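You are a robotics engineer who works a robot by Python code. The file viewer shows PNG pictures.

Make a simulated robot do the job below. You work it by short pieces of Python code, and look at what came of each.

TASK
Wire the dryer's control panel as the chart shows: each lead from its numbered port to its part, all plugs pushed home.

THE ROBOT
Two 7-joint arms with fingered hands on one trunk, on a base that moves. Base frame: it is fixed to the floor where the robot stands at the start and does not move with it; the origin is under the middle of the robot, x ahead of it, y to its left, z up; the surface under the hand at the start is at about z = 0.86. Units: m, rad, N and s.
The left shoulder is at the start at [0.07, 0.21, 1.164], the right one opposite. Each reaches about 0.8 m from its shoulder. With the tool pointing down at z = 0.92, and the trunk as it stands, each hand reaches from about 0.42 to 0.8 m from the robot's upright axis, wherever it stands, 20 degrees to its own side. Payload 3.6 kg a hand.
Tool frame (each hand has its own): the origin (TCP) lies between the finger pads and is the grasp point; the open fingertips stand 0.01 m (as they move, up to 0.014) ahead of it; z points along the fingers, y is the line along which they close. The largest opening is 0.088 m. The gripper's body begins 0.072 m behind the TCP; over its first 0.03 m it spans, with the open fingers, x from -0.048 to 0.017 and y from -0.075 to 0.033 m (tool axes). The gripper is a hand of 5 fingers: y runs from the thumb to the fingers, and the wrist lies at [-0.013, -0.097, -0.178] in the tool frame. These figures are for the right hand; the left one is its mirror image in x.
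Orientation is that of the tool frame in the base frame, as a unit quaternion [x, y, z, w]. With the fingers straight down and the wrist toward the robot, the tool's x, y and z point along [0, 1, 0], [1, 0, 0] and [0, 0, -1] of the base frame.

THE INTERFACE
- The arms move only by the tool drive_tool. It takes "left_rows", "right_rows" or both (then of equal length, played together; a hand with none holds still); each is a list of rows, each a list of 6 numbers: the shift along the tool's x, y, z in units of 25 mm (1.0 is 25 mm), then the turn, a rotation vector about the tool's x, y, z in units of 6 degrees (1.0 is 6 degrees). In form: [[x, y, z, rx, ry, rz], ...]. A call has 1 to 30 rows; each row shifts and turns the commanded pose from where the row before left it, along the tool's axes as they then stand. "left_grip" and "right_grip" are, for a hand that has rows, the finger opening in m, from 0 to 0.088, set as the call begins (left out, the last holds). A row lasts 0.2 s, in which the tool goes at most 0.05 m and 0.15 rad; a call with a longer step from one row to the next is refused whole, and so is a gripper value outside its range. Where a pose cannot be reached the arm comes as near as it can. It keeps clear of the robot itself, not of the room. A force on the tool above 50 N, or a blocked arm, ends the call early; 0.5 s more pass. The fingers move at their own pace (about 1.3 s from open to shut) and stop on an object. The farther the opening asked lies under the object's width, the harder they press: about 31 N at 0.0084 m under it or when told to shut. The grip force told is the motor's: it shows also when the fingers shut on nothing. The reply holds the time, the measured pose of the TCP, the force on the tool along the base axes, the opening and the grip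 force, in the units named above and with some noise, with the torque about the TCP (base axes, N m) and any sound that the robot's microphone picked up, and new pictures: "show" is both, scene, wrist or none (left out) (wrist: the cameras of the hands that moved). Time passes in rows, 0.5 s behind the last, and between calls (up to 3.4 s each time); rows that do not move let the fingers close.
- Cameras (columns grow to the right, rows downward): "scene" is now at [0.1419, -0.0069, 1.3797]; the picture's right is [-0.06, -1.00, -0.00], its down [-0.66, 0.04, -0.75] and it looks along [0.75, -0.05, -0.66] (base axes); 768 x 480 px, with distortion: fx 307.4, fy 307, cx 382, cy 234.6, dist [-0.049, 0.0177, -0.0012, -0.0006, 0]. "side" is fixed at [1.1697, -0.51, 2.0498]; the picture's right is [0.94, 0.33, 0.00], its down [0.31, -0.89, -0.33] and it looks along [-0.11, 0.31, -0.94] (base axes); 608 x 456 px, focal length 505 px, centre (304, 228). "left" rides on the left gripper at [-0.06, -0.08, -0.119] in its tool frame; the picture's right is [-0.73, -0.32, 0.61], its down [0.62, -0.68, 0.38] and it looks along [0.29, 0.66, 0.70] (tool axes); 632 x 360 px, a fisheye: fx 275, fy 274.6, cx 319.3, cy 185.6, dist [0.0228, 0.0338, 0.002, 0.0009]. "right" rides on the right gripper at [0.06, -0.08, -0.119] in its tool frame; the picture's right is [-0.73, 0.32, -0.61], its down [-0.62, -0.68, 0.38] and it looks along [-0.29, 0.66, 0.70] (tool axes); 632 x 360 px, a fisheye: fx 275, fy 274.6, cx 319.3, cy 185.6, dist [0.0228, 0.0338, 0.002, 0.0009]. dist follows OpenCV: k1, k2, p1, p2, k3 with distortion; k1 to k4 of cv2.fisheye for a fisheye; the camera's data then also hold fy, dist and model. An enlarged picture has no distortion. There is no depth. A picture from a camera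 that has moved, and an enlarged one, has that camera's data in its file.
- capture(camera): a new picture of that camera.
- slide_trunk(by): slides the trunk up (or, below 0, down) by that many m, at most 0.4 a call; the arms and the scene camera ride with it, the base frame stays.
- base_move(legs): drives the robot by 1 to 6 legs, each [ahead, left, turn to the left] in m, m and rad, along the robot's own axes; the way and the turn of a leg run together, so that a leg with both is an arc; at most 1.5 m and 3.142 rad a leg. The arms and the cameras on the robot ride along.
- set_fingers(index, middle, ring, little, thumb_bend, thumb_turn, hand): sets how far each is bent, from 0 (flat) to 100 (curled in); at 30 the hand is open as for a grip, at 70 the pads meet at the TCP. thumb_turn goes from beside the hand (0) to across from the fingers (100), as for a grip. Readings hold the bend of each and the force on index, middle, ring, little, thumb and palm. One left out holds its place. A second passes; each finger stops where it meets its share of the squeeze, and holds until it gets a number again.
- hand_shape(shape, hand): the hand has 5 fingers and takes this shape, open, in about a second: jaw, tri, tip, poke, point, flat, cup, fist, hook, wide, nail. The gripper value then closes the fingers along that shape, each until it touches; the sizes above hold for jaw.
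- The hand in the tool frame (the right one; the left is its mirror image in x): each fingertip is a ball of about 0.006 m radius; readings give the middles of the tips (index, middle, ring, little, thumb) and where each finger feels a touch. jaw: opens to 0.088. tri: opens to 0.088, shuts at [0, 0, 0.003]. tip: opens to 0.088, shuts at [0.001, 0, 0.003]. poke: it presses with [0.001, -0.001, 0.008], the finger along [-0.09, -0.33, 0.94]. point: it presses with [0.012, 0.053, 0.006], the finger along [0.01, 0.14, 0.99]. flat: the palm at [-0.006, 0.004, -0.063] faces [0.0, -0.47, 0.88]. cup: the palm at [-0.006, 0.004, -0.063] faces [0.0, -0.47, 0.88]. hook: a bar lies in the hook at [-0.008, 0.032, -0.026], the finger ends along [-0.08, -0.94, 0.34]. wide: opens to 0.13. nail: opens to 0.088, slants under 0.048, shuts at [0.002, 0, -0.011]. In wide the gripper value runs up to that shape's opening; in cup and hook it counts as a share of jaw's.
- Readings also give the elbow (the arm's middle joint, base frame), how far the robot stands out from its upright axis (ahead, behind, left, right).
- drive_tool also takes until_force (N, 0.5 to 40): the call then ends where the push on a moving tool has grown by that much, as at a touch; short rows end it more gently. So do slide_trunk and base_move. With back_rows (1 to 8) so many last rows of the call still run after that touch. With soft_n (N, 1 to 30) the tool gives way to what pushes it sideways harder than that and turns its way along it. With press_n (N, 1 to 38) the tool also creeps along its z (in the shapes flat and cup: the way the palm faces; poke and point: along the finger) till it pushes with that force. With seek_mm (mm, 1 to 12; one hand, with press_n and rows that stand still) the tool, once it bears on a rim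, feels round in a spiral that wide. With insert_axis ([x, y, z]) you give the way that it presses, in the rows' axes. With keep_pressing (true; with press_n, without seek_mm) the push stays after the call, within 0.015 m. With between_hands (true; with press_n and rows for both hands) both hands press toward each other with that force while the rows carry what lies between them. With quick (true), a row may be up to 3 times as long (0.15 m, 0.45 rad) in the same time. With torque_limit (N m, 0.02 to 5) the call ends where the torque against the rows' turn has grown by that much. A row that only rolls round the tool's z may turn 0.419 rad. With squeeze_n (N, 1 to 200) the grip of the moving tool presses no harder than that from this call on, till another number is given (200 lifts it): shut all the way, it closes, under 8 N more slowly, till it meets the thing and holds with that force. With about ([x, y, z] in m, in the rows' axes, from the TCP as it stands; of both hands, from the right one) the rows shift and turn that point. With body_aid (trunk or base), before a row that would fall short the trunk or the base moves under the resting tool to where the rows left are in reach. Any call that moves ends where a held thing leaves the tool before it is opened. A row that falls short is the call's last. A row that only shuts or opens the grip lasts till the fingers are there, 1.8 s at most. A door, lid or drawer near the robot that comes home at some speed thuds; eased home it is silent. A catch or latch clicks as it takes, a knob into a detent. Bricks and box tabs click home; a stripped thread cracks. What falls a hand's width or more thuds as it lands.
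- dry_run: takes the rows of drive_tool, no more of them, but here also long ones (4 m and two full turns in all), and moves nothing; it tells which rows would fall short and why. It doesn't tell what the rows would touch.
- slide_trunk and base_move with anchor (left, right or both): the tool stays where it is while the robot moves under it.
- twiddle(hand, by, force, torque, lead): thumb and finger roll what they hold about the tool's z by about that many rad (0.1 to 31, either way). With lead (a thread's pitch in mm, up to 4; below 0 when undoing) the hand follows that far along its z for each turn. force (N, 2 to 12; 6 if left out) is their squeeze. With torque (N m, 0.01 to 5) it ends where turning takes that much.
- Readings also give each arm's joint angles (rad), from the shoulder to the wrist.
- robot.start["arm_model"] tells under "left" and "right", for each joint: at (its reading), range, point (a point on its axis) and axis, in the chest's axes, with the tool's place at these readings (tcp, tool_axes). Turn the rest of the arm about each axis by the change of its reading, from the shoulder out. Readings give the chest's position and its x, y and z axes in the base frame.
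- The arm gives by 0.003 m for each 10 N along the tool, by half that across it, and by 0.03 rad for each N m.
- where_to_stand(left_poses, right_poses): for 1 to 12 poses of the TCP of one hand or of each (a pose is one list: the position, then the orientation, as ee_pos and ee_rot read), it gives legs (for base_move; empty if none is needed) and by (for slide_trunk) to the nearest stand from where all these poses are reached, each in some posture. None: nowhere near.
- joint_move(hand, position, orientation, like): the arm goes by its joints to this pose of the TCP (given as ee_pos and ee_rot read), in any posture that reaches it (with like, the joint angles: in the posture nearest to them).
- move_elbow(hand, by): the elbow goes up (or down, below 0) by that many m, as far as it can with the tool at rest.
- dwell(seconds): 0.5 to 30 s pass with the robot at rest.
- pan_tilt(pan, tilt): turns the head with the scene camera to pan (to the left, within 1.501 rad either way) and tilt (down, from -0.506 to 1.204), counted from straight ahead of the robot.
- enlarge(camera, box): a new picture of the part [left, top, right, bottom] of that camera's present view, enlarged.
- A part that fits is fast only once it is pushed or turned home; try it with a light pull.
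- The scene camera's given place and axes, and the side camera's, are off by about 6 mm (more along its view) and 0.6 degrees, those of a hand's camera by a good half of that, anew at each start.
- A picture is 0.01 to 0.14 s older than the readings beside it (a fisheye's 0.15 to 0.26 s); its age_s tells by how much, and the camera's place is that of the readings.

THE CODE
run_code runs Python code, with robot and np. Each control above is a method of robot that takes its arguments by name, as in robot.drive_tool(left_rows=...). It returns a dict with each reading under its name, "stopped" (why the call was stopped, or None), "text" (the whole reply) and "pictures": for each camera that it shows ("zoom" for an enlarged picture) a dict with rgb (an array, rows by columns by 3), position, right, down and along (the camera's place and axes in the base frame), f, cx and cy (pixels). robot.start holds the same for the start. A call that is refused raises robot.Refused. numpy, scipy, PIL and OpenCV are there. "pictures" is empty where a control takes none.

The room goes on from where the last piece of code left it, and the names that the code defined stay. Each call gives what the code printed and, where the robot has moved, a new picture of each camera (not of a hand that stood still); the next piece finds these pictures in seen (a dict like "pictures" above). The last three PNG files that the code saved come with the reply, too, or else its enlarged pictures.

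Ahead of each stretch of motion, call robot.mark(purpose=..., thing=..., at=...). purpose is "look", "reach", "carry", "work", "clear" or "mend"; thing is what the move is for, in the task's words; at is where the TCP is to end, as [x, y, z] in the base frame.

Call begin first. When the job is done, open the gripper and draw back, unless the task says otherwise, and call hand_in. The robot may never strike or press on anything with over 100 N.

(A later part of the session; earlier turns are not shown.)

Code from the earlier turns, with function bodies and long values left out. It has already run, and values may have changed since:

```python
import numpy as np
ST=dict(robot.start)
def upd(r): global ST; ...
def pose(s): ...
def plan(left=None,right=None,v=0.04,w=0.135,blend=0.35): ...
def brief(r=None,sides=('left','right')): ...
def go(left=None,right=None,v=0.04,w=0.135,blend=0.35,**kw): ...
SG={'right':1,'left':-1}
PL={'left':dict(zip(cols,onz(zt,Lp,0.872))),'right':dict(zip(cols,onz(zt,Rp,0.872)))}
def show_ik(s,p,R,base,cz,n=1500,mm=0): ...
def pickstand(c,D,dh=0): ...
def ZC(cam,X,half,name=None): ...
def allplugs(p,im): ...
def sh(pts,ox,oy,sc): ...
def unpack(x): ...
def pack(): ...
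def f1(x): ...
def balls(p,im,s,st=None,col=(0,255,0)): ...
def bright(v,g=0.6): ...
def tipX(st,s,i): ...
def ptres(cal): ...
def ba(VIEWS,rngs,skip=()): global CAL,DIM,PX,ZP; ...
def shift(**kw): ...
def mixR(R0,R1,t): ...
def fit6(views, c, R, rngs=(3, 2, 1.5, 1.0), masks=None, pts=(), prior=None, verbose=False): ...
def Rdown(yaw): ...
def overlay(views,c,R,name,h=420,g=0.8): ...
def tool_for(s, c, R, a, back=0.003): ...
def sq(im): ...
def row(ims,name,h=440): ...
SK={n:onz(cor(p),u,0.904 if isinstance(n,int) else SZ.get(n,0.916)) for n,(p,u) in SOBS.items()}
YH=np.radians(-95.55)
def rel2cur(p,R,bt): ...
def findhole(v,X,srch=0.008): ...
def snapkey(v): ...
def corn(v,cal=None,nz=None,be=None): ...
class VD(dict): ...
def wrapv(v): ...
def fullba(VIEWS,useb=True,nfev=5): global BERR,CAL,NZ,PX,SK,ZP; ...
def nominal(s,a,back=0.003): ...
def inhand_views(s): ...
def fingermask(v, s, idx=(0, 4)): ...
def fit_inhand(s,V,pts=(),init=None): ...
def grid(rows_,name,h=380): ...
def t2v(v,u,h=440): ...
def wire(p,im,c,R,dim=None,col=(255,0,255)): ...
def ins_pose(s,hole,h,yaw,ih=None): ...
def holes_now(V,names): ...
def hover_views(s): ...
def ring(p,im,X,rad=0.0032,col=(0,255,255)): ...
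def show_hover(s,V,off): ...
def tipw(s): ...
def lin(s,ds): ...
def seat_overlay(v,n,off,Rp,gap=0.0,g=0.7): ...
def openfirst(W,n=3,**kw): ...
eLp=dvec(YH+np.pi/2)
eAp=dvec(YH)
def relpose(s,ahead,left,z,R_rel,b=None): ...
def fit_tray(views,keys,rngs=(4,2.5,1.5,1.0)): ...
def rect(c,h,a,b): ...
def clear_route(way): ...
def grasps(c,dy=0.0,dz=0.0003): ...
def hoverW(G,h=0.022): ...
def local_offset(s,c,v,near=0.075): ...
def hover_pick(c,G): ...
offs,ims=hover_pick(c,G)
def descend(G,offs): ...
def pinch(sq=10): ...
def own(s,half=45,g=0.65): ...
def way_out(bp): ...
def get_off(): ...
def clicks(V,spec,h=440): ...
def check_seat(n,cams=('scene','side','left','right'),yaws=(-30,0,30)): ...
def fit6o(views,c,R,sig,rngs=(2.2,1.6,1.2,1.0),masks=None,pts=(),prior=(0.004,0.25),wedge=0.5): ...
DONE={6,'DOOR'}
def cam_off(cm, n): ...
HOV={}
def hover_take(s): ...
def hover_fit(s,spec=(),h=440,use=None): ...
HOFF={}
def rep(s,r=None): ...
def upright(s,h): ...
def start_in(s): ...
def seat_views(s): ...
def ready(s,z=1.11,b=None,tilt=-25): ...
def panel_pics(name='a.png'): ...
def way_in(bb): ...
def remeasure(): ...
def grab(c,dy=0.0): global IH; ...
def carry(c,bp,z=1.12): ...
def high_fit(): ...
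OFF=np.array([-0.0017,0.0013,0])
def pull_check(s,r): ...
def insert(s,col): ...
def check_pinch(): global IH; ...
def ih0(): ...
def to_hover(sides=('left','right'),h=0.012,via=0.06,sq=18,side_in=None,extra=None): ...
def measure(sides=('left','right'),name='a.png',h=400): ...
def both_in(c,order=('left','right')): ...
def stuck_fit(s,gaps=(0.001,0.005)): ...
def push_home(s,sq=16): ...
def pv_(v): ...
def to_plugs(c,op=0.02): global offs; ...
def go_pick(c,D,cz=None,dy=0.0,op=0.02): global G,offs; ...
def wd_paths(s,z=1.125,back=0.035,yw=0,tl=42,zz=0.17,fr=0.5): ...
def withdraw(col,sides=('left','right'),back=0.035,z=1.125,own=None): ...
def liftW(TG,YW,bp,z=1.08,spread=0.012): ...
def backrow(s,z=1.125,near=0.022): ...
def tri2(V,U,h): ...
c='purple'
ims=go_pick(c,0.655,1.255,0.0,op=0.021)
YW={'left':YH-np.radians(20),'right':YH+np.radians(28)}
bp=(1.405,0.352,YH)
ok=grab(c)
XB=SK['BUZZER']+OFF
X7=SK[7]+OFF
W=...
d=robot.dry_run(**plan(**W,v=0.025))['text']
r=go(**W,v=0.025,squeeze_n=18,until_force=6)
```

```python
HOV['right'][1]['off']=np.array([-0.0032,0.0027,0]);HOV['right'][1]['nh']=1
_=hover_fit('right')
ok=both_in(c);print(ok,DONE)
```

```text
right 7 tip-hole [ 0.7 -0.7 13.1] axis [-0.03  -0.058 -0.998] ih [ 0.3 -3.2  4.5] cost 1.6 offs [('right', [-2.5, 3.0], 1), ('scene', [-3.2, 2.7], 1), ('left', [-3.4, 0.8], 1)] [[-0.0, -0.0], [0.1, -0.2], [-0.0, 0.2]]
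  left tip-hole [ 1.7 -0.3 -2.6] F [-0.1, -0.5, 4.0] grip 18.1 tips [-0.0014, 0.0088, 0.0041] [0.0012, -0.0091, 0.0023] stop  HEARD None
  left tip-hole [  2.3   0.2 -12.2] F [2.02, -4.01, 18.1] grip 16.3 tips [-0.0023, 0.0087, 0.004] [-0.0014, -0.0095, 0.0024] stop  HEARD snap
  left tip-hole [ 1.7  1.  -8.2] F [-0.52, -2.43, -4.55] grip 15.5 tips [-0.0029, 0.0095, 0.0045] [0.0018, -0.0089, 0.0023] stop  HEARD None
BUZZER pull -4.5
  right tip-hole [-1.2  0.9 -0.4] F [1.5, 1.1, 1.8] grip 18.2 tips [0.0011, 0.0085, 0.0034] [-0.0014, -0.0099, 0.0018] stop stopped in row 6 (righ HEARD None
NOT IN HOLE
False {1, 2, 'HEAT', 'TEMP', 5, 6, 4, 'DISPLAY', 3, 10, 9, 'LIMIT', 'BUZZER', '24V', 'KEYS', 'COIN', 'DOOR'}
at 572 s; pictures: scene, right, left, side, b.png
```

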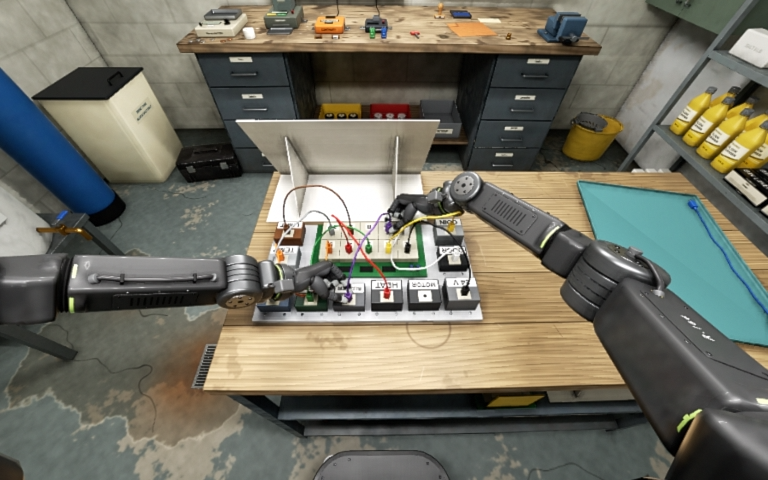

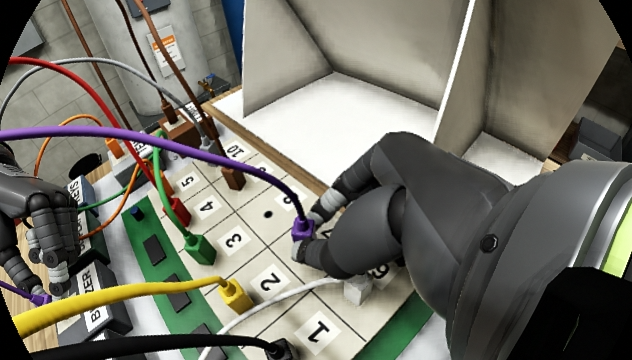

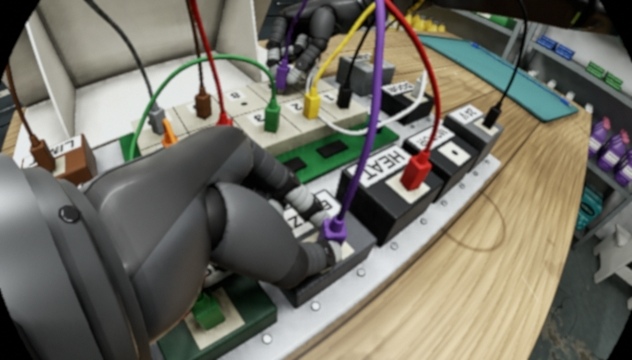

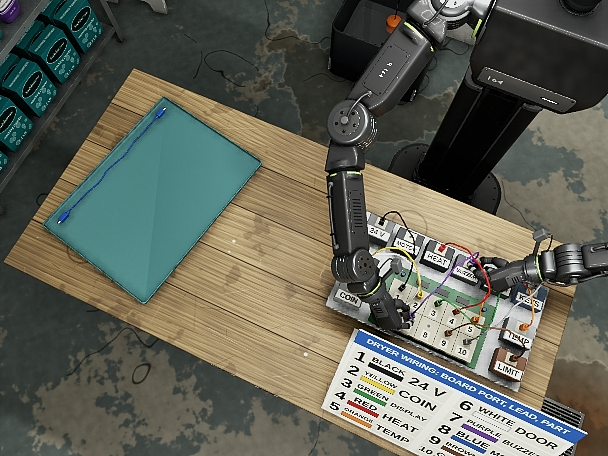

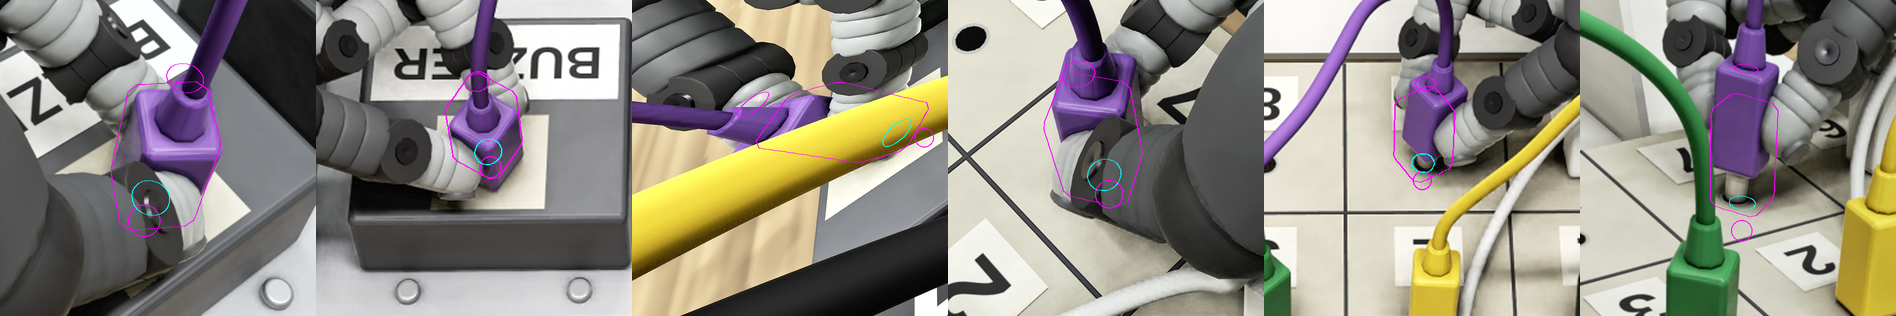

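```python
print(ST['right_finger forces'],ST['right_touch'],ST['right_wrist_force'],ST.get('right_wrist_torque'))
X=SK[7]+OFF+[0,0,0.006]
vs=[ZC('left',X,14),ZC('scene',X,12),ZC('scene',SK[6]+[0.01,0,0.03],28)]
grid([[bright(v,0.75) for v in vs]],'a.png',600)
```

```text
[17.3, 0.0, 0.1, 0.0, 17.5, 0.1] [[0.0, 0.0046, 0.0029], None, None, None, [-0.0013, -0.0052, 0.0035]] [1.5, 1.1, 1.8] [0.01, 0.06, -0.04]
at 572 s; pictures: a.png
```

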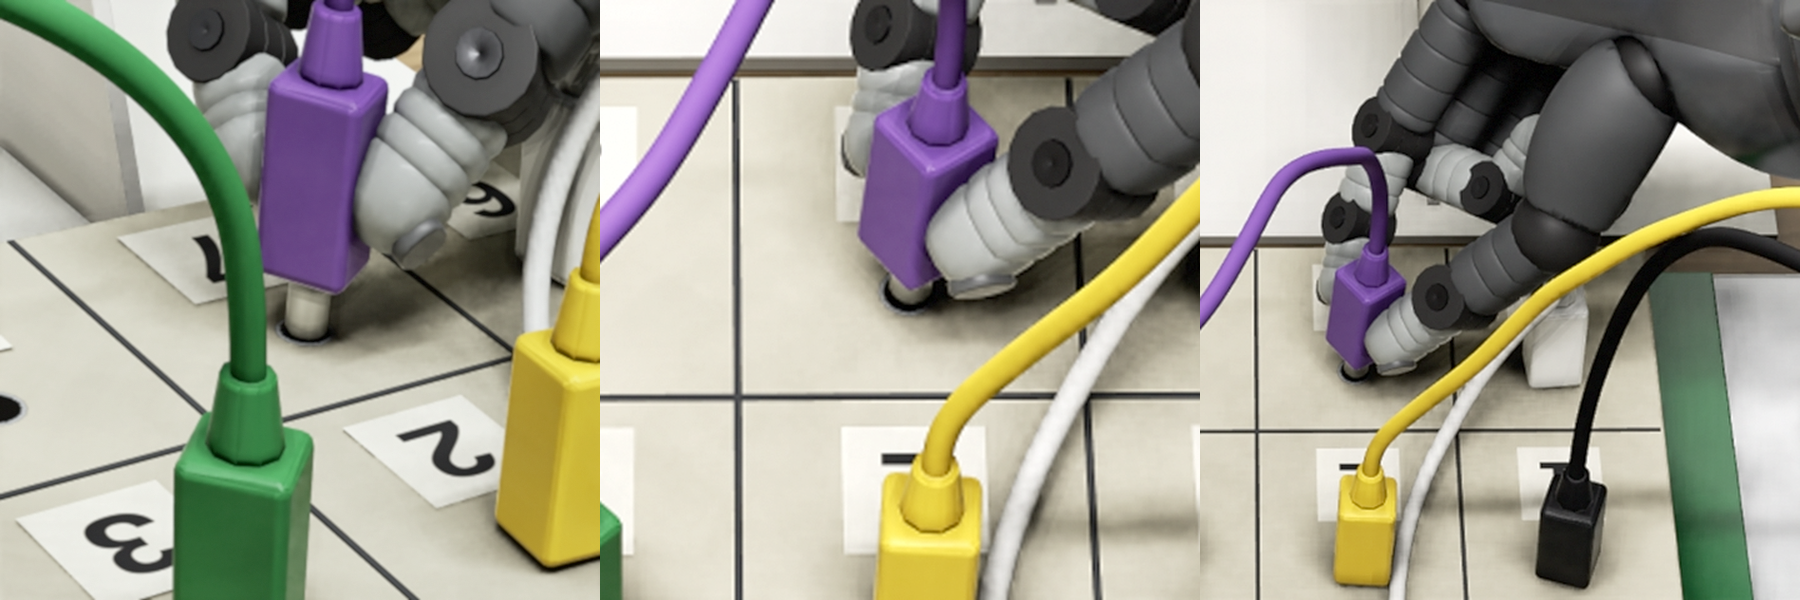

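```python
hover_take('right');HOV['right'][1]['off']=np.array([-0.0032,0.0027,0]);HOV['right'][1]['nh']=1
for i,o in((0,[-0.0025,0.003,0]),(2,[-0.0034,0.0008,0])):
    if not HOV['right'][i]['nh']: HOV['right'][i]['off']=np.array(o);HOV['right'][i]['nh']=1
_=hover_fit('right');grid([hover_fit('right')],'a.png',600)
```

```text
right 7 tip-hole [-0.4 -0.3 -1.9] axis [ 0.076 -0.03  -0.997] ih [-1.6 -1.3  4.7] cost 1.3 offs [('right', [-2.0, 1.5], 1), ('scene', [-3.2, 2.7], 1), ('left', [-2.7, -0.2], 1)] [[0.0, -0.0], [-0.0, 0.0], [0.0, 0.0]]
right 7 tip-hole [-0.4 -0.4 -1.9] axis [ 0.075 -0.03  -0.997] ih [-1.7 -1.2  4.7] cost 0.9 offs [('right', [-2.0, 1.5], 1), ('scene', [-3.2, 2.7], 1), ('left', [-2.7, -0.2], 1)] [[0.1, -0.0], [-0.0, 0.0], [0.0, 0.0]]
at 572 s; pictures: a.png
```

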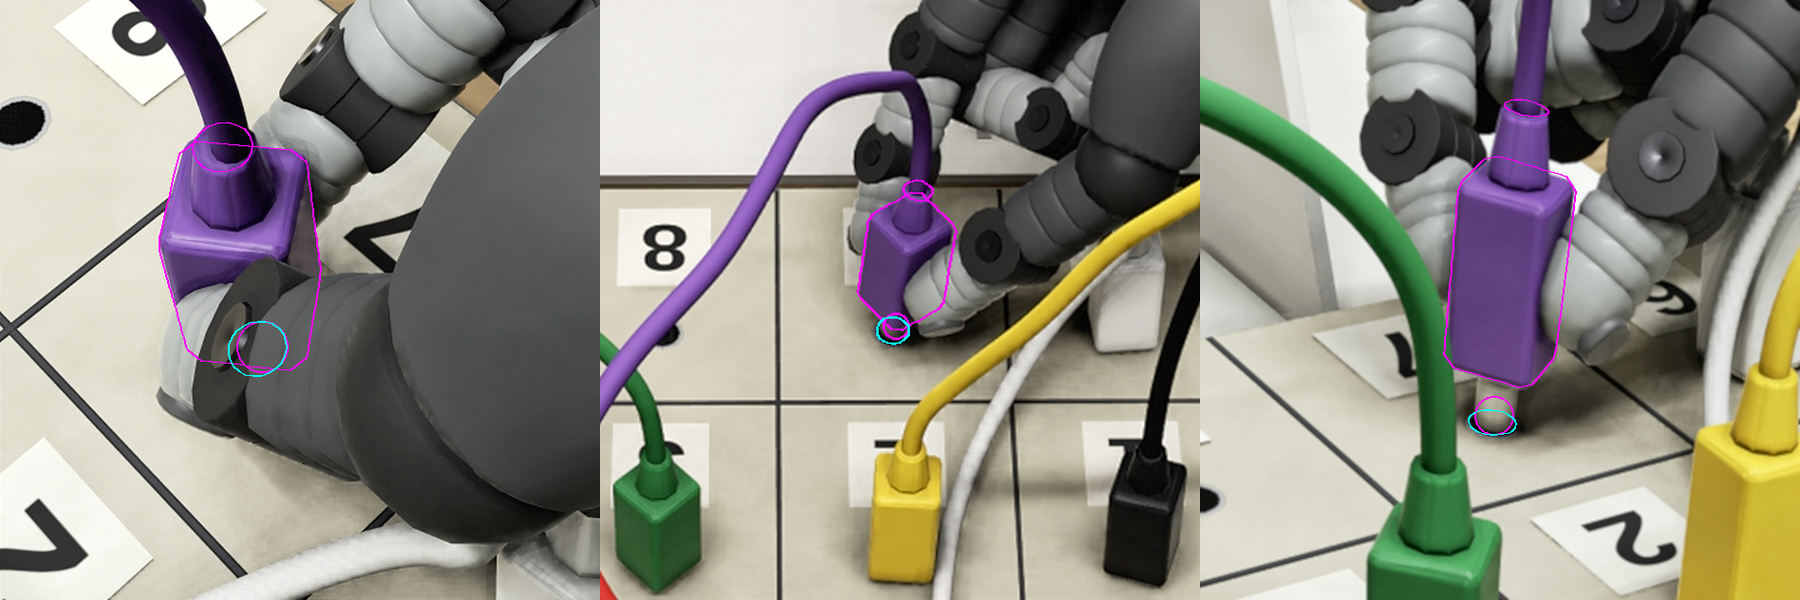

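```python
s='right'
r=upd(robot.drive_tool(right_rows=lin(s,[[0.0016,0,-0.0005],[0.0009,-0.0002,-0.0012],[0,0,-0.0015]]),until_force=7));rep(s,r)
if (tipw(s)-SK[7]-HOFF[s])[2]<-0.003:
    r=push_home(s)
    if 'snap' in str(r.get('heard')):
        F=pull_check(s,r);print('pull',F)
        if F<-1: DONE.add(7)
grid([seat_views('right')],'b.png',450);print(DONE)
```

```text
right tip-hole [ 0.1 -2.3 -3.7] F [-1.1, 2.4, 4.3] grip 18.0 tips [0.0011, 0.0085, 0.0034] [-0.0007, -0.01, 0.0028] stop  HEARD None
  right tip-hole [  0.7   0.8 -12.6] F [-0.22, -0.66, 16.78] grip 16.1 tips [0.0021, 0.0079, 0.0029] [-0.0001, -0.0101, 0.0013] stop  HEARD snap
  right tip-hole [ 1.4  2.4 -8.4] F [0.01, 0.4, -5.02] grip 16.3 tips [0.0014, 0.009, 0.0035] [-0.0039, -0.0093, 0.0023] stop  HEARD None
pull -5.02
{1, 2, 'HEAT', 'TEMP', 5, 6, 4, 'DISPLAY', 3, 10, 9, 'LIMIT', 'BUZZER', 7, '24V', 'KEYS', 'COIN', 'DOOR'}
at 577 s; pictures: scene, right, side, b.png
```

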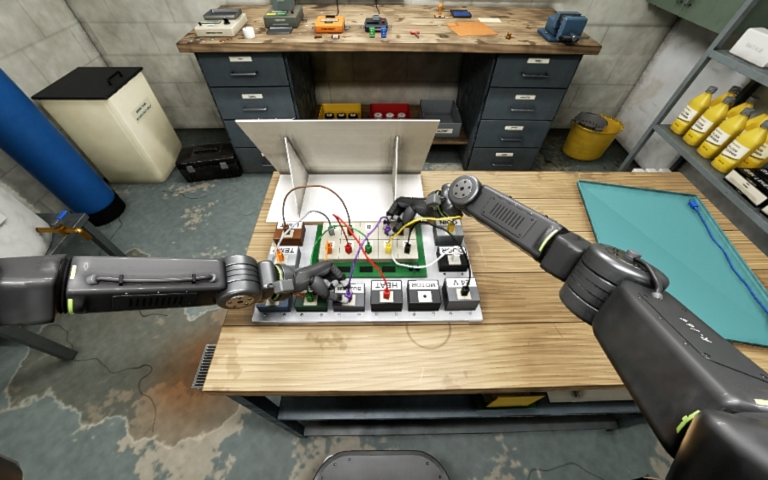

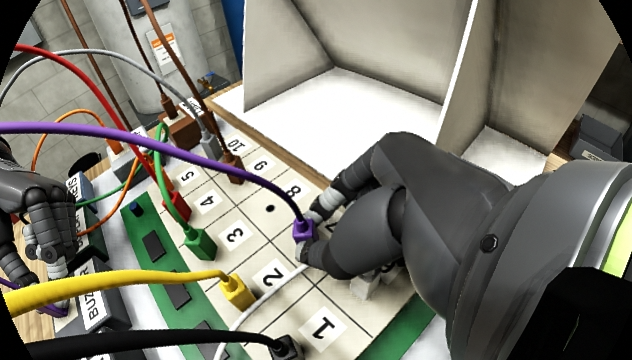

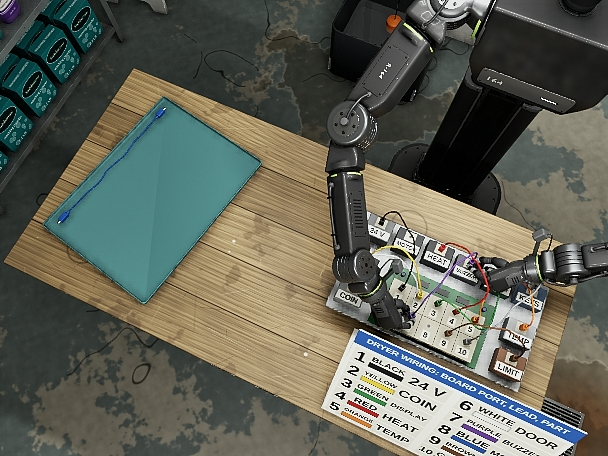

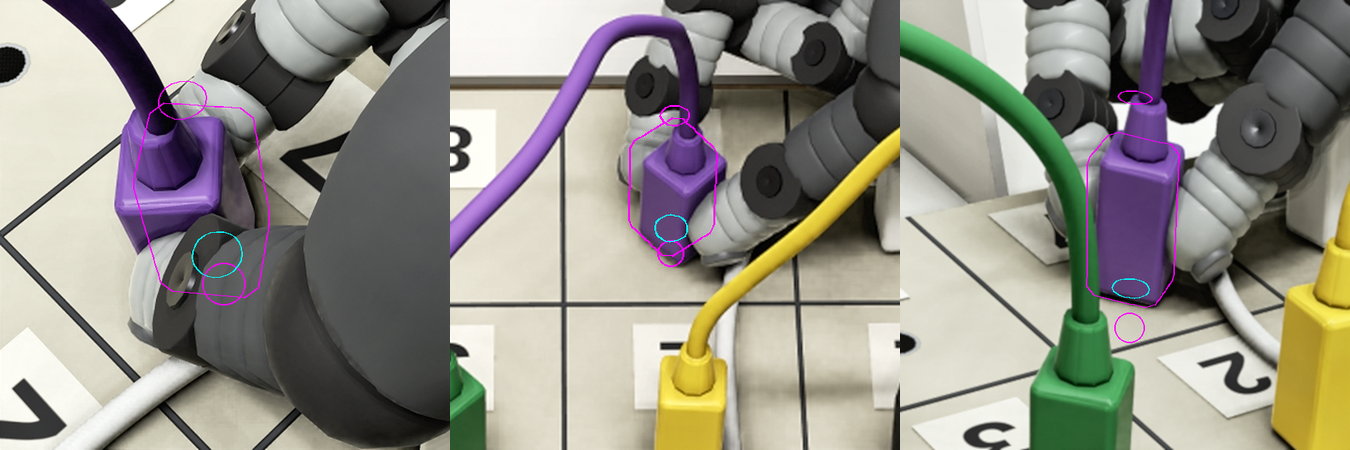

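```python
p,R=pose('left');rd=ready('left',1.125)
WL=[(p+[0.004,0.002,0.035],R),(p+[0.015,0.005,0.125],mixR(R,rd[1],0.2)),(p*0.6+rd[0]*0.4+[0,0,0.115],mixR(R,rd[1],0.6)),rd]
withdraw(c,own={'right':backrow('right',near=0.025),'left':WL});panel_pics('a.png');ims=remeasure();grid([ims],'b.png',400)
```

```text
left pos [ 1.5217 -0.2554  1.1268] F [-0.4, 1.2, 0.2] open 0.024 grip 0.2 ff [0.0, 0.0, 0.0, 0.0, 0.0, 0.0] q [1.974, 0.939, -2.014, 1.806, 1.463, -0.691, 1.112]
right pos [ 1.1841 -0.2198  1.1259] F [0.1, -0.8, 0.2] open 0.0256 grip 0.0 ff [0.1, 0.1, 0.0, 0.0, 0.0, 0.1] q [1.555, 0.993, -1.47, 1.822, 1.311, -0.935, 1.058]
t 583.0 base [1.414, 0.3384, -1.674] chest [1.4117, 0.337, 1.2568]
('right', 'blue') moved [ 0. -0.] hd -106.5; ('left', 'blue') moved [ 0. -0.] hd 73.1;
at 583 s; pictures: scene, right, left, side, a.png, b.png
```

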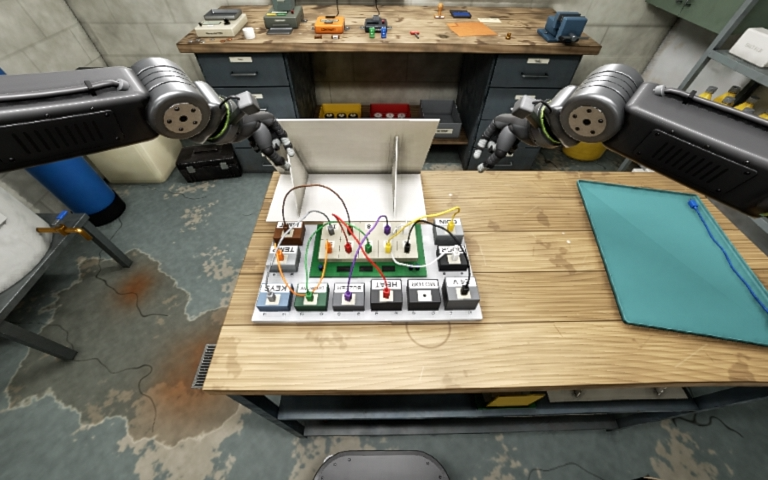

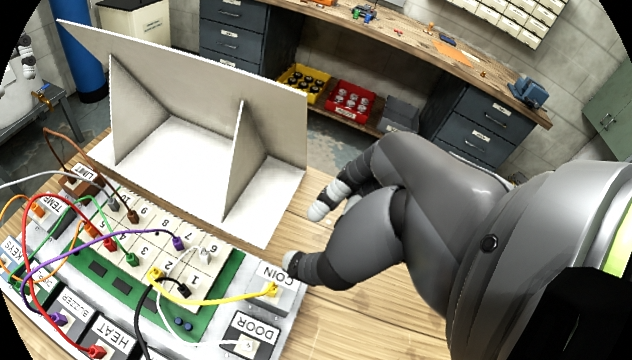

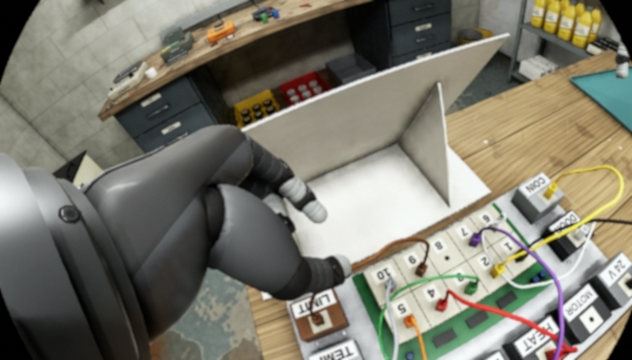

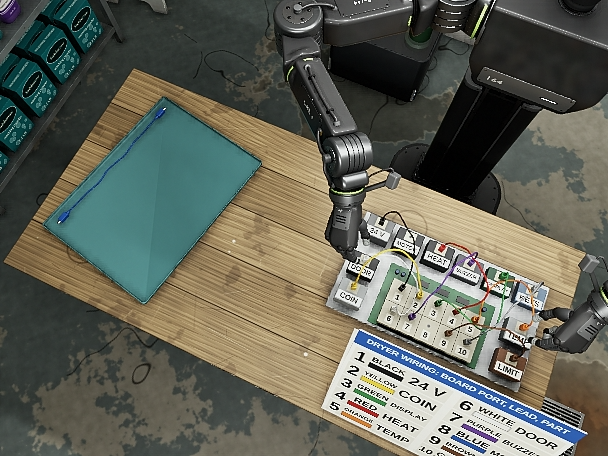

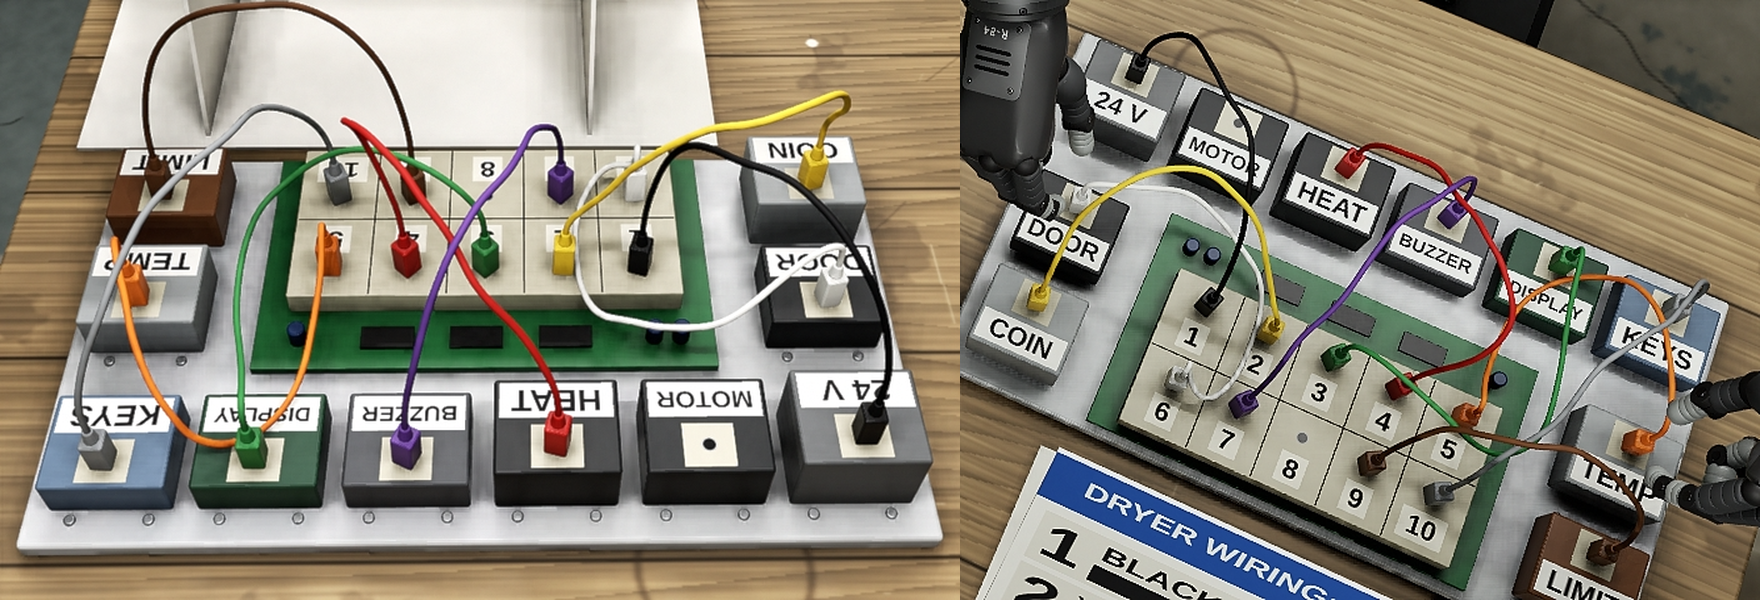

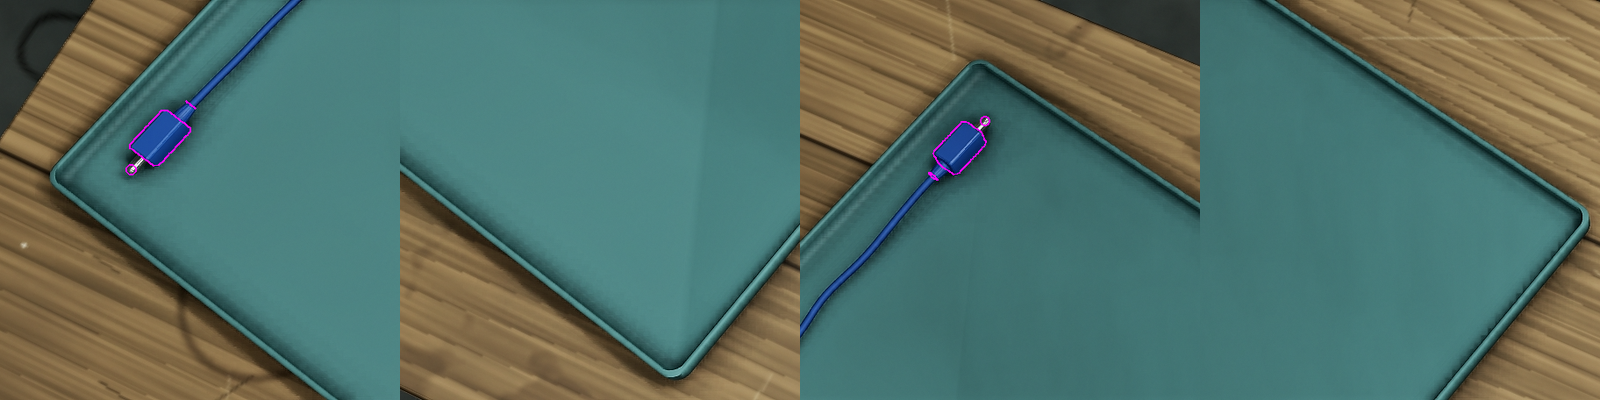

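```python
IH=ih0()
for b_,cz in[((1.37,0.35,YH),1.26),((1.39,0.37,YH),1.255),((1.41,0.355,YH),1.27)]:
  for s,n,y_ in(('left',8,-28),('right','MOTOR',25)):
    p,R=ins_pose(s,SK[n],-0.014,YH+np.radians(y_));print(b_[:2],s,y_);show_ik(s,p,R,b_,cz,300,0.35)
G_=grasps('blue',0,0.0008)
for D,cz in((0.495,1.41),(0.495,1.43)):
    bb=pickstand('blue',D);print(D,cz,np.round(bb,3),clear_route(way_in(bb)))
    for s in('left',): show_ik(s,*G_[s],bb,cz,500,0.0)
print({n:SK[n].round(4).tolist() for n in SK})
```

```text
(1.37, 0.35) left -28
   elbow [1.64 0.01 1.1 ] m 0.51 [ 0.95  0.39 -1.04  0.82  1.9  -0.9  -0.32]
   elbow [ 1.64 -0.02  1.17] m 0.56 [ 1.31  0.41 -2.    0.82 -0.16  0.67  2.44]
   elbow [ 1.64 -0.03  1.18] m 0.46 [ 1.35  0.39 -2.11  0.82 -0.02  0.67  2.38]
   elbow [ 1.65 -0.    1.12] m 0.61 [ 1.05  0.43 -1.32  0.82  2.18 -0.81 -0.38]
   elbow [ 1.65 -0.    1.13] m 0.62 [ 1.07  0.44 -1.37  0.82  2.22 -0.79 -0.4 ]
(1.37, 0.35) right 25
   elbow [0.99 0.22 1.01] m 0.45 [ 0.27  0.57 -0.56  1.88  1.14 -0.97  0.36]
   elbow [0.96 0.2  1.05] m 0.63 [ 0.44  0.73 -0.83  1.88  1.21 -0.77  0.47]
   elbow [0.93 0.17 1.1 ] m 0.63 [ 0.71  0.85 -1.19  1.88  1.27 -0.54  0.59]
   elbow [0.92 0.13 1.16] m 0.63 [ 1.13  0.88 -1.73  1.88  1.28 -0.27  0.81]
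   elbow [0.92 0.12 1.18] m 0.63 [ 1.21  0.87 -1.83  1.88  1.24 -0.21  0.88]
   elbow [0.92 0.12 1.19] m 0.63 [ 1.27  0.85 -1.91  1.88 -1.94  0.17 -2.19]
(1.39, 0.37) left -28
   elbow [1.62 0.01 1.11] m 0.45 [ 1.01  0.25 -0.94  0.59  1.84 -0.97 -0.4 ]
   elbow [ 1.63 -0.01  1.16] m 0.51 [ 1.27  0.28 -1.92  0.59 -0.24  0.78  2.49]
   elbow [1.63 0.01 1.12] m 0.54 [ 1.1   0.29 -1.3   0.59  2.2  -0.87 -0.46]
   elbow [1.63 0.   1.13] m 0.55 [ 1.12  0.29 -1.37  0.59  2.28 -0.86 -0.47]
(1.39, 0.37) right 25
   elbow [1.01 0.23 1.01] m 0.44 [ 0.33  0.59 -0.55  1.81  1.22 -0.98  0.3 ]
   elbow [0.97 0.21 1.06] m 0.66 [ 0.51  0.76 -0.85  1.81  1.34 -0.75  0.39]
   elbow [0.94 0.18 1.11] m 0.70 [ 0.83  0.88 -1.3   1.81  1.47 -0.5   0.46]
   elbow [0.94 0.15 1.17] m 0.70 [ 1.18  0.88 -1.76  1.81  1.63 -0.26  0.47]
   elbow [0.94 0.14 1.18] m 0.69 [ 1.27  0.87 -1.88  1.81  1.7  -0.2   0.45]
   elbow [0.95 0.11 1.23] m 0.35 [ 1.51  0.79 -2.21  1.81 -0.01  0.04  2.3 ]
   elbow [0.95 0.12 1.21] m 0.48 [ 1.43  0.83 -2.09  1.81  2.02 -0.09  0.21]
(1.41, 0.355) left -28
   elbow [1.64 0.   1.11] m 0.53 [ 0.97  0.26 -1.02  0.68  1.86 -0.88 -0.35]
   elbow [ 1.65 -0.02  1.17] m 0.52 [ 1.26  0.28 -1.96  0.68 -0.2   0.68  2.48]
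   elbow [ 1.64 -0.03  1.18] m 0.41 [ 1.32  0.25 -2.16  0.68  0.06  0.68  2.37]
   elbow [ 1.65 -0.    1.12] m 0.59 [ 1.03  0.29 -1.22  0.68  2.07 -0.82 -0.39]
   elbow [ 1.65 -0.    1.13] m 0.62 [ 1.07  0.3  -1.34  0.68  2.2  -0.79 -0.42]
(1.41, 0.355) right 25
   elbow [1.04 0.24 1.01] m 0.37 [ 0.2   0.55 -0.41  1.82  1.22 -1.04  0.19]
   elbow [0.98 0.21 1.07] m 0.69 [ 0.44  0.81 -0.82  1.82  1.39 -0.73  0.3 ]
   elbow [0.95 0.19 1.12] m 0.69 [ 0.71  0.92 -1.21  1.82  1.52 -0.51  0.35]
   elbow [0.95 0.15 1.17] m 0.69 [ 1.09  0.95 -1.7   1.82  1.72 -0.27  0.31]
   elbow [0.95 0.15 1.18] m 0.69 [ 1.13  0.94 -1.75  1.82  1.75 -0.25  0.3 ]
   elbow [0.96 0.12 1.23] m 0.40 [ 1.44  0.87 -2.16  1.82 -0.27  0.07  2.47]
   elbow [0.95 0.14 1.2 ] m 0.65 [ 1.26  0.92 -1.92  1.82  1.92 -0.16  0.19]
0.495 1.41 [ 0.038  0.015 -0.288] {'leg': 0.112, 'tub': 0.169, 'shelf': 0.035, 'top': 0.047}
   elbow [0.23 0.14 1.12] m 0.32 [ 0.18 -0.08 -0.43  1.09 -1.02 -1.09  0.56]
   elbow [0.28 0.18 1.13] m 0.13 [ 0.32  0.11 -0.84  1.09 -0.69 -1.28  0.74]
   elbow [0.4  0.16 1.22] m 0.01 [ 0.97  0.17 -2.14  1.09  0.34 -1.4   1.42]
   elbow [0.41 0.12 1.25] m 0.09 [ 1.1   0.06 -2.44  1.09  0.58 -1.33  1.58]
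   elbow [0.23 0.13 1.12] m 0.30 [ 0.17 -0.1  -0.38  1.09  2.08  1.07 -2.6 ]
   elbow [0.28 0.18 1.13] m 0.12 [ 0.33  0.12 -0.86  1.09  2.47  1.29 -2.4 ]
   elbow [0.4  0.16 1.22] m 0.00 [ 0.96  0.18 -2.12  1.09 -2.82  1.41 -1.73]
   elbow [0.42 0.12 1.25] m 0.10 [ 1.11  0.05 -2.47  1.09 -2.53  1.32 -1.54]
0.495 1.43 [ 0.038  0.015 -0.288] {'leg': 0.112, 'tub': 0.169, 'shelf': 0.035, 'top': 0.047}
   elbow [0.25 0.14 1.14] m 0.32 [ 0.24 -0.05 -0.52  0.97 -0.98 -1.09  0.68]
   elbow [0.33 0.18 1.18] m 0.06 [ 0.57  0.19 -1.38  0.97 -0.29 -1.35  1.04]
   elbow [0.4  0.12 1.25] m 0.13 [ 1.01  0.04 -2.4   0.97  0.54 -1.29  1.55]
   elbow [0.24 0.14 1.14] m 0.32 [ 0.22 -0.08 -0.46  0.97  2.1   1.06 -2.48]
   elbow [0.33 0.18 1.18] m 0.01 [ 0.57  0.19 -1.38  0.97  2.86  1.35 -2.1 ]
   elbow [0.4  0.13 1.24] m 0.11 [ 0.99  0.07 -2.32  0.97 -2.67  1.31 -1.63]
{'24V': [1.212, -0.0727, 0.9166], 'MOTOR': [1.288, -0.0801, 0.9087], 'HEAT': [1.3639, -0.0871, 0.9087], 'BUZZER': [1.4398, -0.0942, 0.8969], 'DISPLAY': [1.5157, -0.1014, 0.897], 'KEYS': [1.5915, -0.1086, 0.897], 'DOOR': [1.203, -0.1678, 0.8986], 'COIN': [1.196, -0.2428, 0.9109], 'TEMP': [1.5823, -0.203, 0.9036], 'LIMIT': [1.5756, -0.2784, 0.9032], 1: [1.3025, -0.2044, 0.8928], 2: [1.3464, -0.2086, 0.8927], 3: [1.3903, -0.2127, 0.8929], 4: [1.4344, -0.2169, 0.8929], 5: [1.4784, -0.221, 0.8929], 6: [1.2973, -0.2584, 0.8929], 7: [1.3413, -0.2626, 0.8927], 8: [1.3853, -0.2667, 0.8927], 9: [1.4293, -0.2709, 0.8928], 10: [1.4732, -0.2749, 0.893]}
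at 583 s; pictures: none, as the robot has not moved
```

```python
c='blue';ims=go_pick(c,0.495,1.42,0.001,op=0.018);grid([ims],'a.png',500)
```

```text
[ 0.038  0.015 -0.288] {'leg': 0.112, 'tub': 0.169, 'shelf': 0.035, 'top': 0.047}
None [0.1167, 0.3763, -0.702]
{'leg': 0.14, 'tub': 0.648, 'shelf': 0.033, 'top': 0.118}
None [0.0389, 0.0105, -0.286] None
left pos [0.5645 0.0449 0.8955] F [-0.4, -0.2, -0.6] open 0.0196 grip 0.0 ff [0.1, 0.1, 0.0, 0.1, 0.0, 0.1] q [1.182, 0.129, -2.409, 1.283, 0.569, -1.419, 1.602]
right pos [ 0.464  -0.2959  0.8952] F [-0.4, -0.3, 0.2] open 0.0187 grip 0.2 ff [0.0, 0.1, 0.0, 0.0, 0.1, 0.1] q [1.18, 0.112, -2.403, 1.262, 0.585, -1.417, 1.593]
t 599.3 base [0.0388, 0.0105, -0.286] chest [0.044, 0.0119, 1.4049]
left offset [2.4 1.8 0.2] to go [  1.8   2.1 -22.6]
right offset [ 0.7 -0.3 -0.2] to go [ -0.4  -1.6 -22.8]
{'right': ([-0.0003, 0.014, 0.0027], [-0.0002, -0.0158, 0.0006]), 'left': ([-0.0001, 0.0154, 0.0026], [-0.0006, -0.0163, 0.0015])}
at 599 s; pictures: scene, right, left, side, a.png
```

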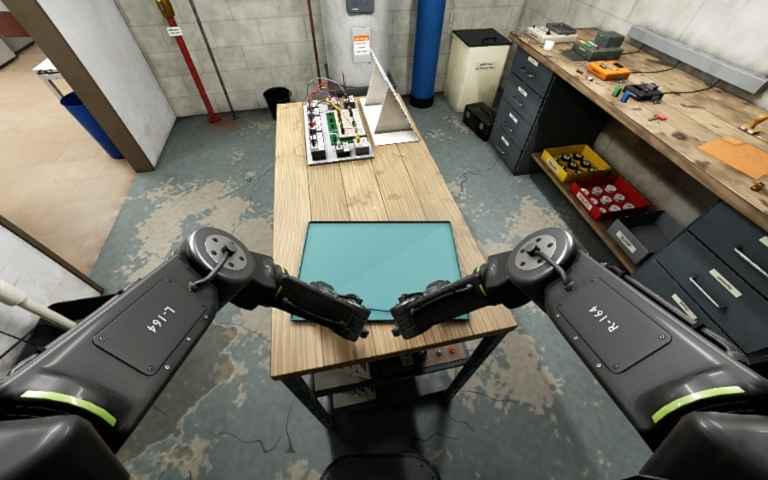

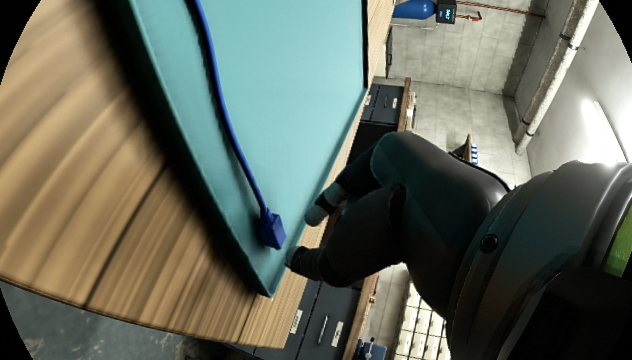

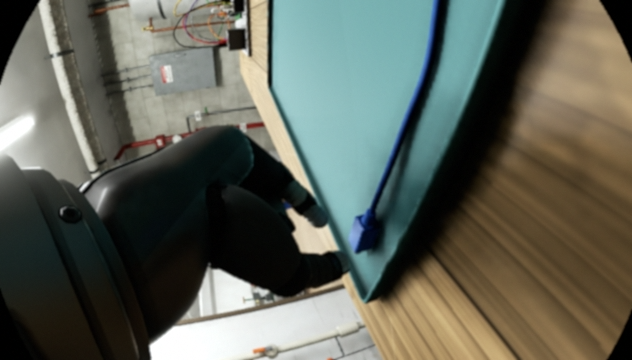

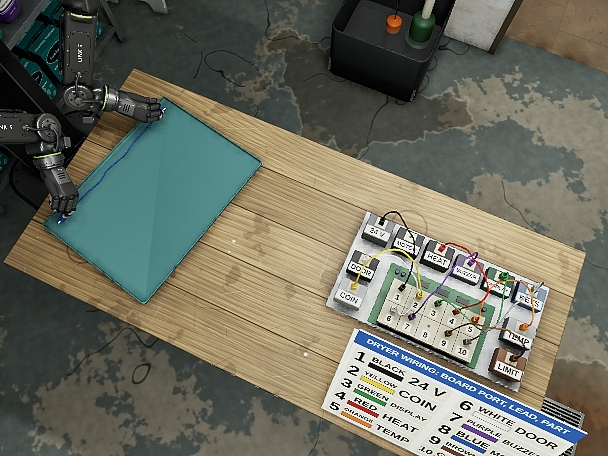

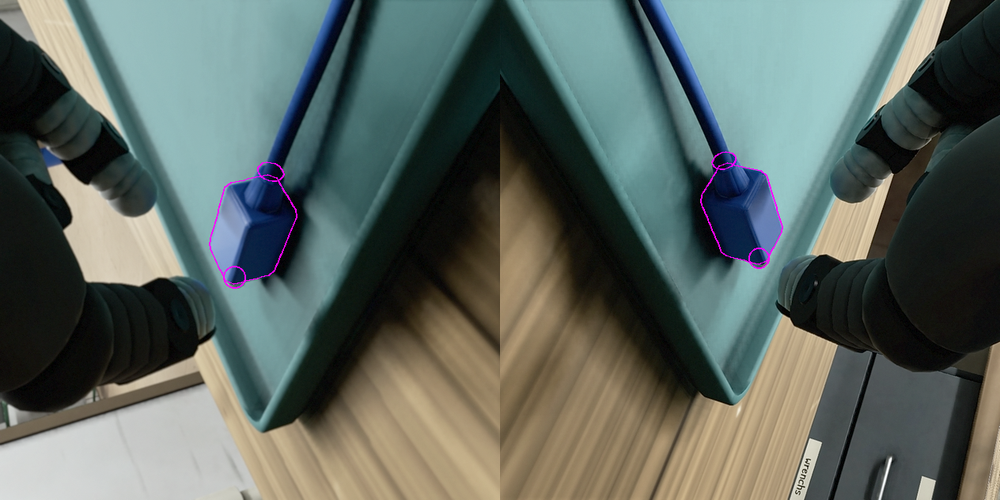

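```python
TG={'left':8,'right':'MOTOR'};YW={'left':YH-np.radians(28),'right':YH+np.radians(25)};bp=(1.375,0.352,YH)
for s in SG: offs[s][2]+=0.0005
ok=grab(c);print(ok)
grid([[bright(ZC(s,PL[s][c]+[0,0,0.005],70),0.7) for s in('left','right')]],'a.png',450)
W=liftW(TG,YW,bp,1.27);print(robot.dry_run(**plan(**W,v=0.035))['text'][:300])
```

```text
right left to go [ 1.4  2.6 -2.1] F [0.7, 0.5, -0.7] ff [0.0, 0.0, 0.1, 0.0, 0.5, 0.0]
left left to go [ 0.9 -0.   0.7] F [0.3, -0.1, 0.9] ff [0.0, 0.0, 0.0, 0.0, 0.6, 0.1]
stop None
right open 0.0097 grip 4.5 tips [0.0007, 0.0097, 0.0026] [-0.0006, -0.0112, 0.0015] F [0.28, -0.01, 1.5]
left open 0.0111 grip 4.4 tips [-0.0012, 0.0105, 0.0028] [-0.0002, -0.0102, 0.0025] F [0.16, -0.14, 0.93]
True
every row is in reach
left fingertips at the last pose, as now bent (base frame): [[0.634, -0.086, 1.268], [0.651, -0.049, 1.299], [0.659, -0.037, 1.294], [0.666, -0.028, 1.292], [0.62, -0.07, 1.268]]
right fingertips at the last pose, as now bent (base frame): [[0.453, -0.163, 1.267], [0.446, -0.20
at 603 s; pictures: scene, right, left, side, a.png
```

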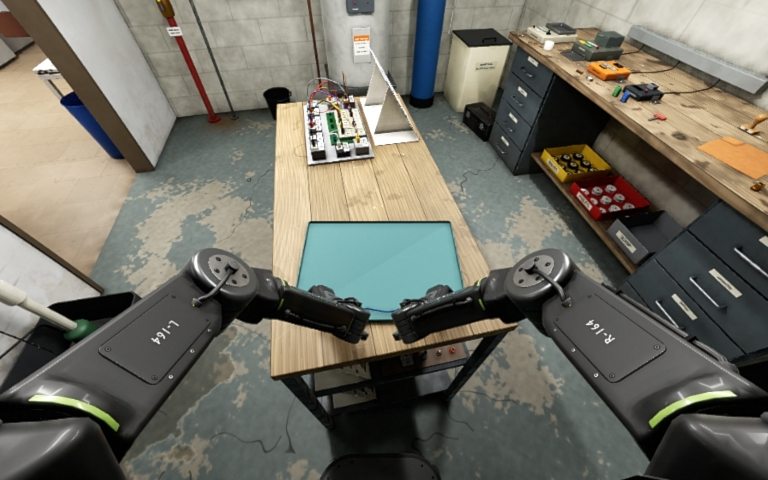

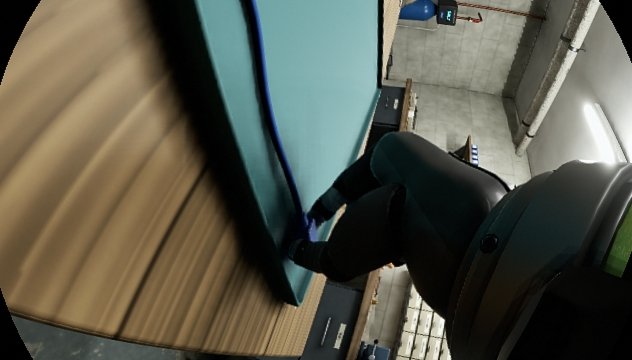

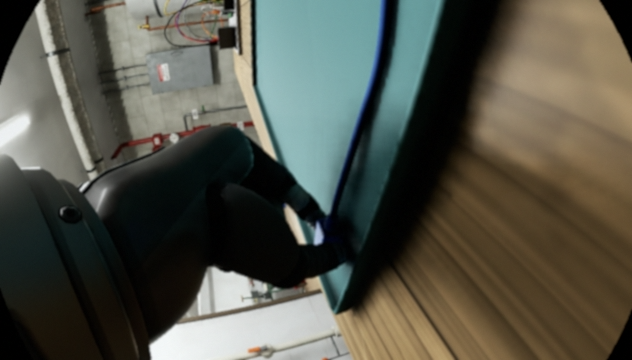

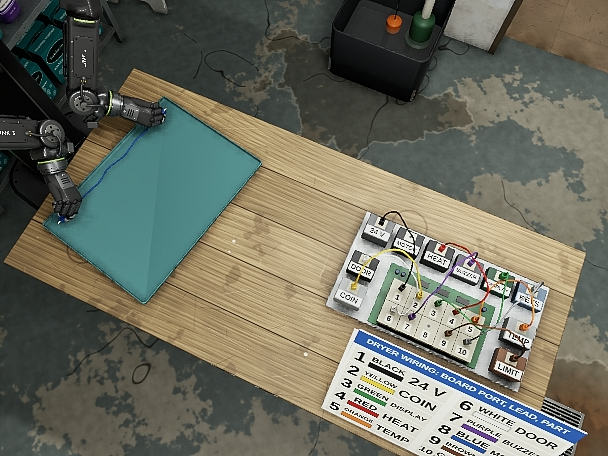

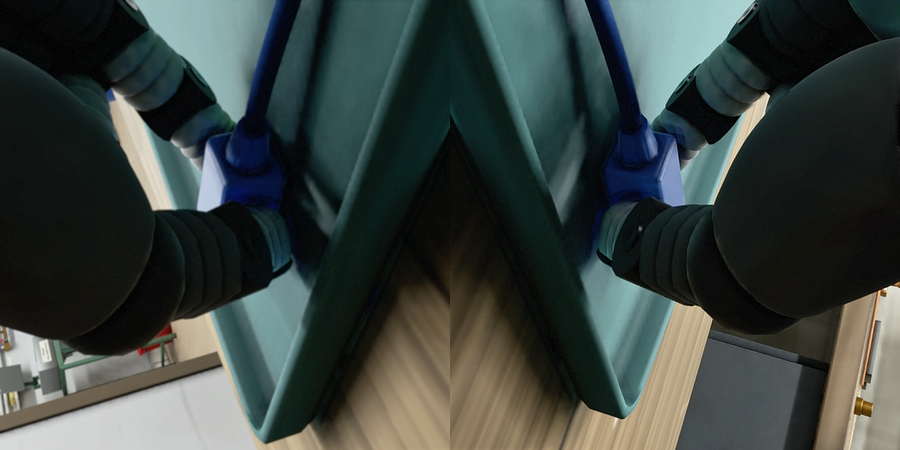

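```python
carry(c,bp,1.27);IH=ih0()
r=upd(robot.slide_trunk(by=1.262-ST['chest position'][2]));brief(r)
panel_pics('a.png')
for s in SG: print(s,ST[s+'_fingertips'][0],ST[s+'_fingertips'][4],pose(s)[0].round(3))
```

```text
left pos [ 0.6273 -0.0784  1.2707] F [-0.3, 0.1, 0.3] open 0.0094 grip 4.2 ff [3.7, 0.0, 0.1, 0.0, 3.6, 0.0] q [2.08, 0.545, -2.475, 1.426, 0.152, 0.592, 2.615]
right pos [ 0.4442 -0.1674  1.2681] F [-0.1, 0.3, -0.6] open 0.0113 grip 4.3 ff [3.8, 0.0, 0.0, 0.1, 3.8, 0.0] q [1.977, 0.993, -2.087, 2.161, 1.817, -0.379, 0.792]
t 607.4 base [0.0388, 0.0105, -0.286] chest [0.0446, 0.0123, 1.4028]
{'leg': 0.131, 'tub': 0.167, 'shelf': 0.036, 'top': 0.055}
None [1.3755, 0.3623, -1.663] None
left pos [ 1.4    -0.2323  1.128 ] F [0.5, 0.2, 0.3] open 0.0117 grip 4.2 ff [3.4, 0.1, 0.0, 0.0, 3.5, 0.0] q [2.079, 0.545, -2.473, 1.422, 0.15, 0.593, 2.616]
right pos [ 1.276  -0.0681  1.1272] F [-0.3, 0.5, 0.3] open 0.0074 grip 3.9 ff [3.4, 0.0, 0.0, 0.0, 3.4, 0.0] q [1.972, 0.993, -2.082, 2.159, 1.817, -0.38, 0.791]
t 619.7 base [1.3755, 0.3623, -1.663] chest [1.3754, 0.359, 1.262]
right [-0.0001, 0.0107, 0.0055] [0.0002, -0.0094, 0.0021] [ 1.276 -0.068  1.127]
left [-0.0013, 0.0103, 0.0031] [-0.0012, -0.0094, 0.0028] [ 1.4   -0.232  1.128]
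at 620 s; pictures: scene, right, left, side, a.png
```

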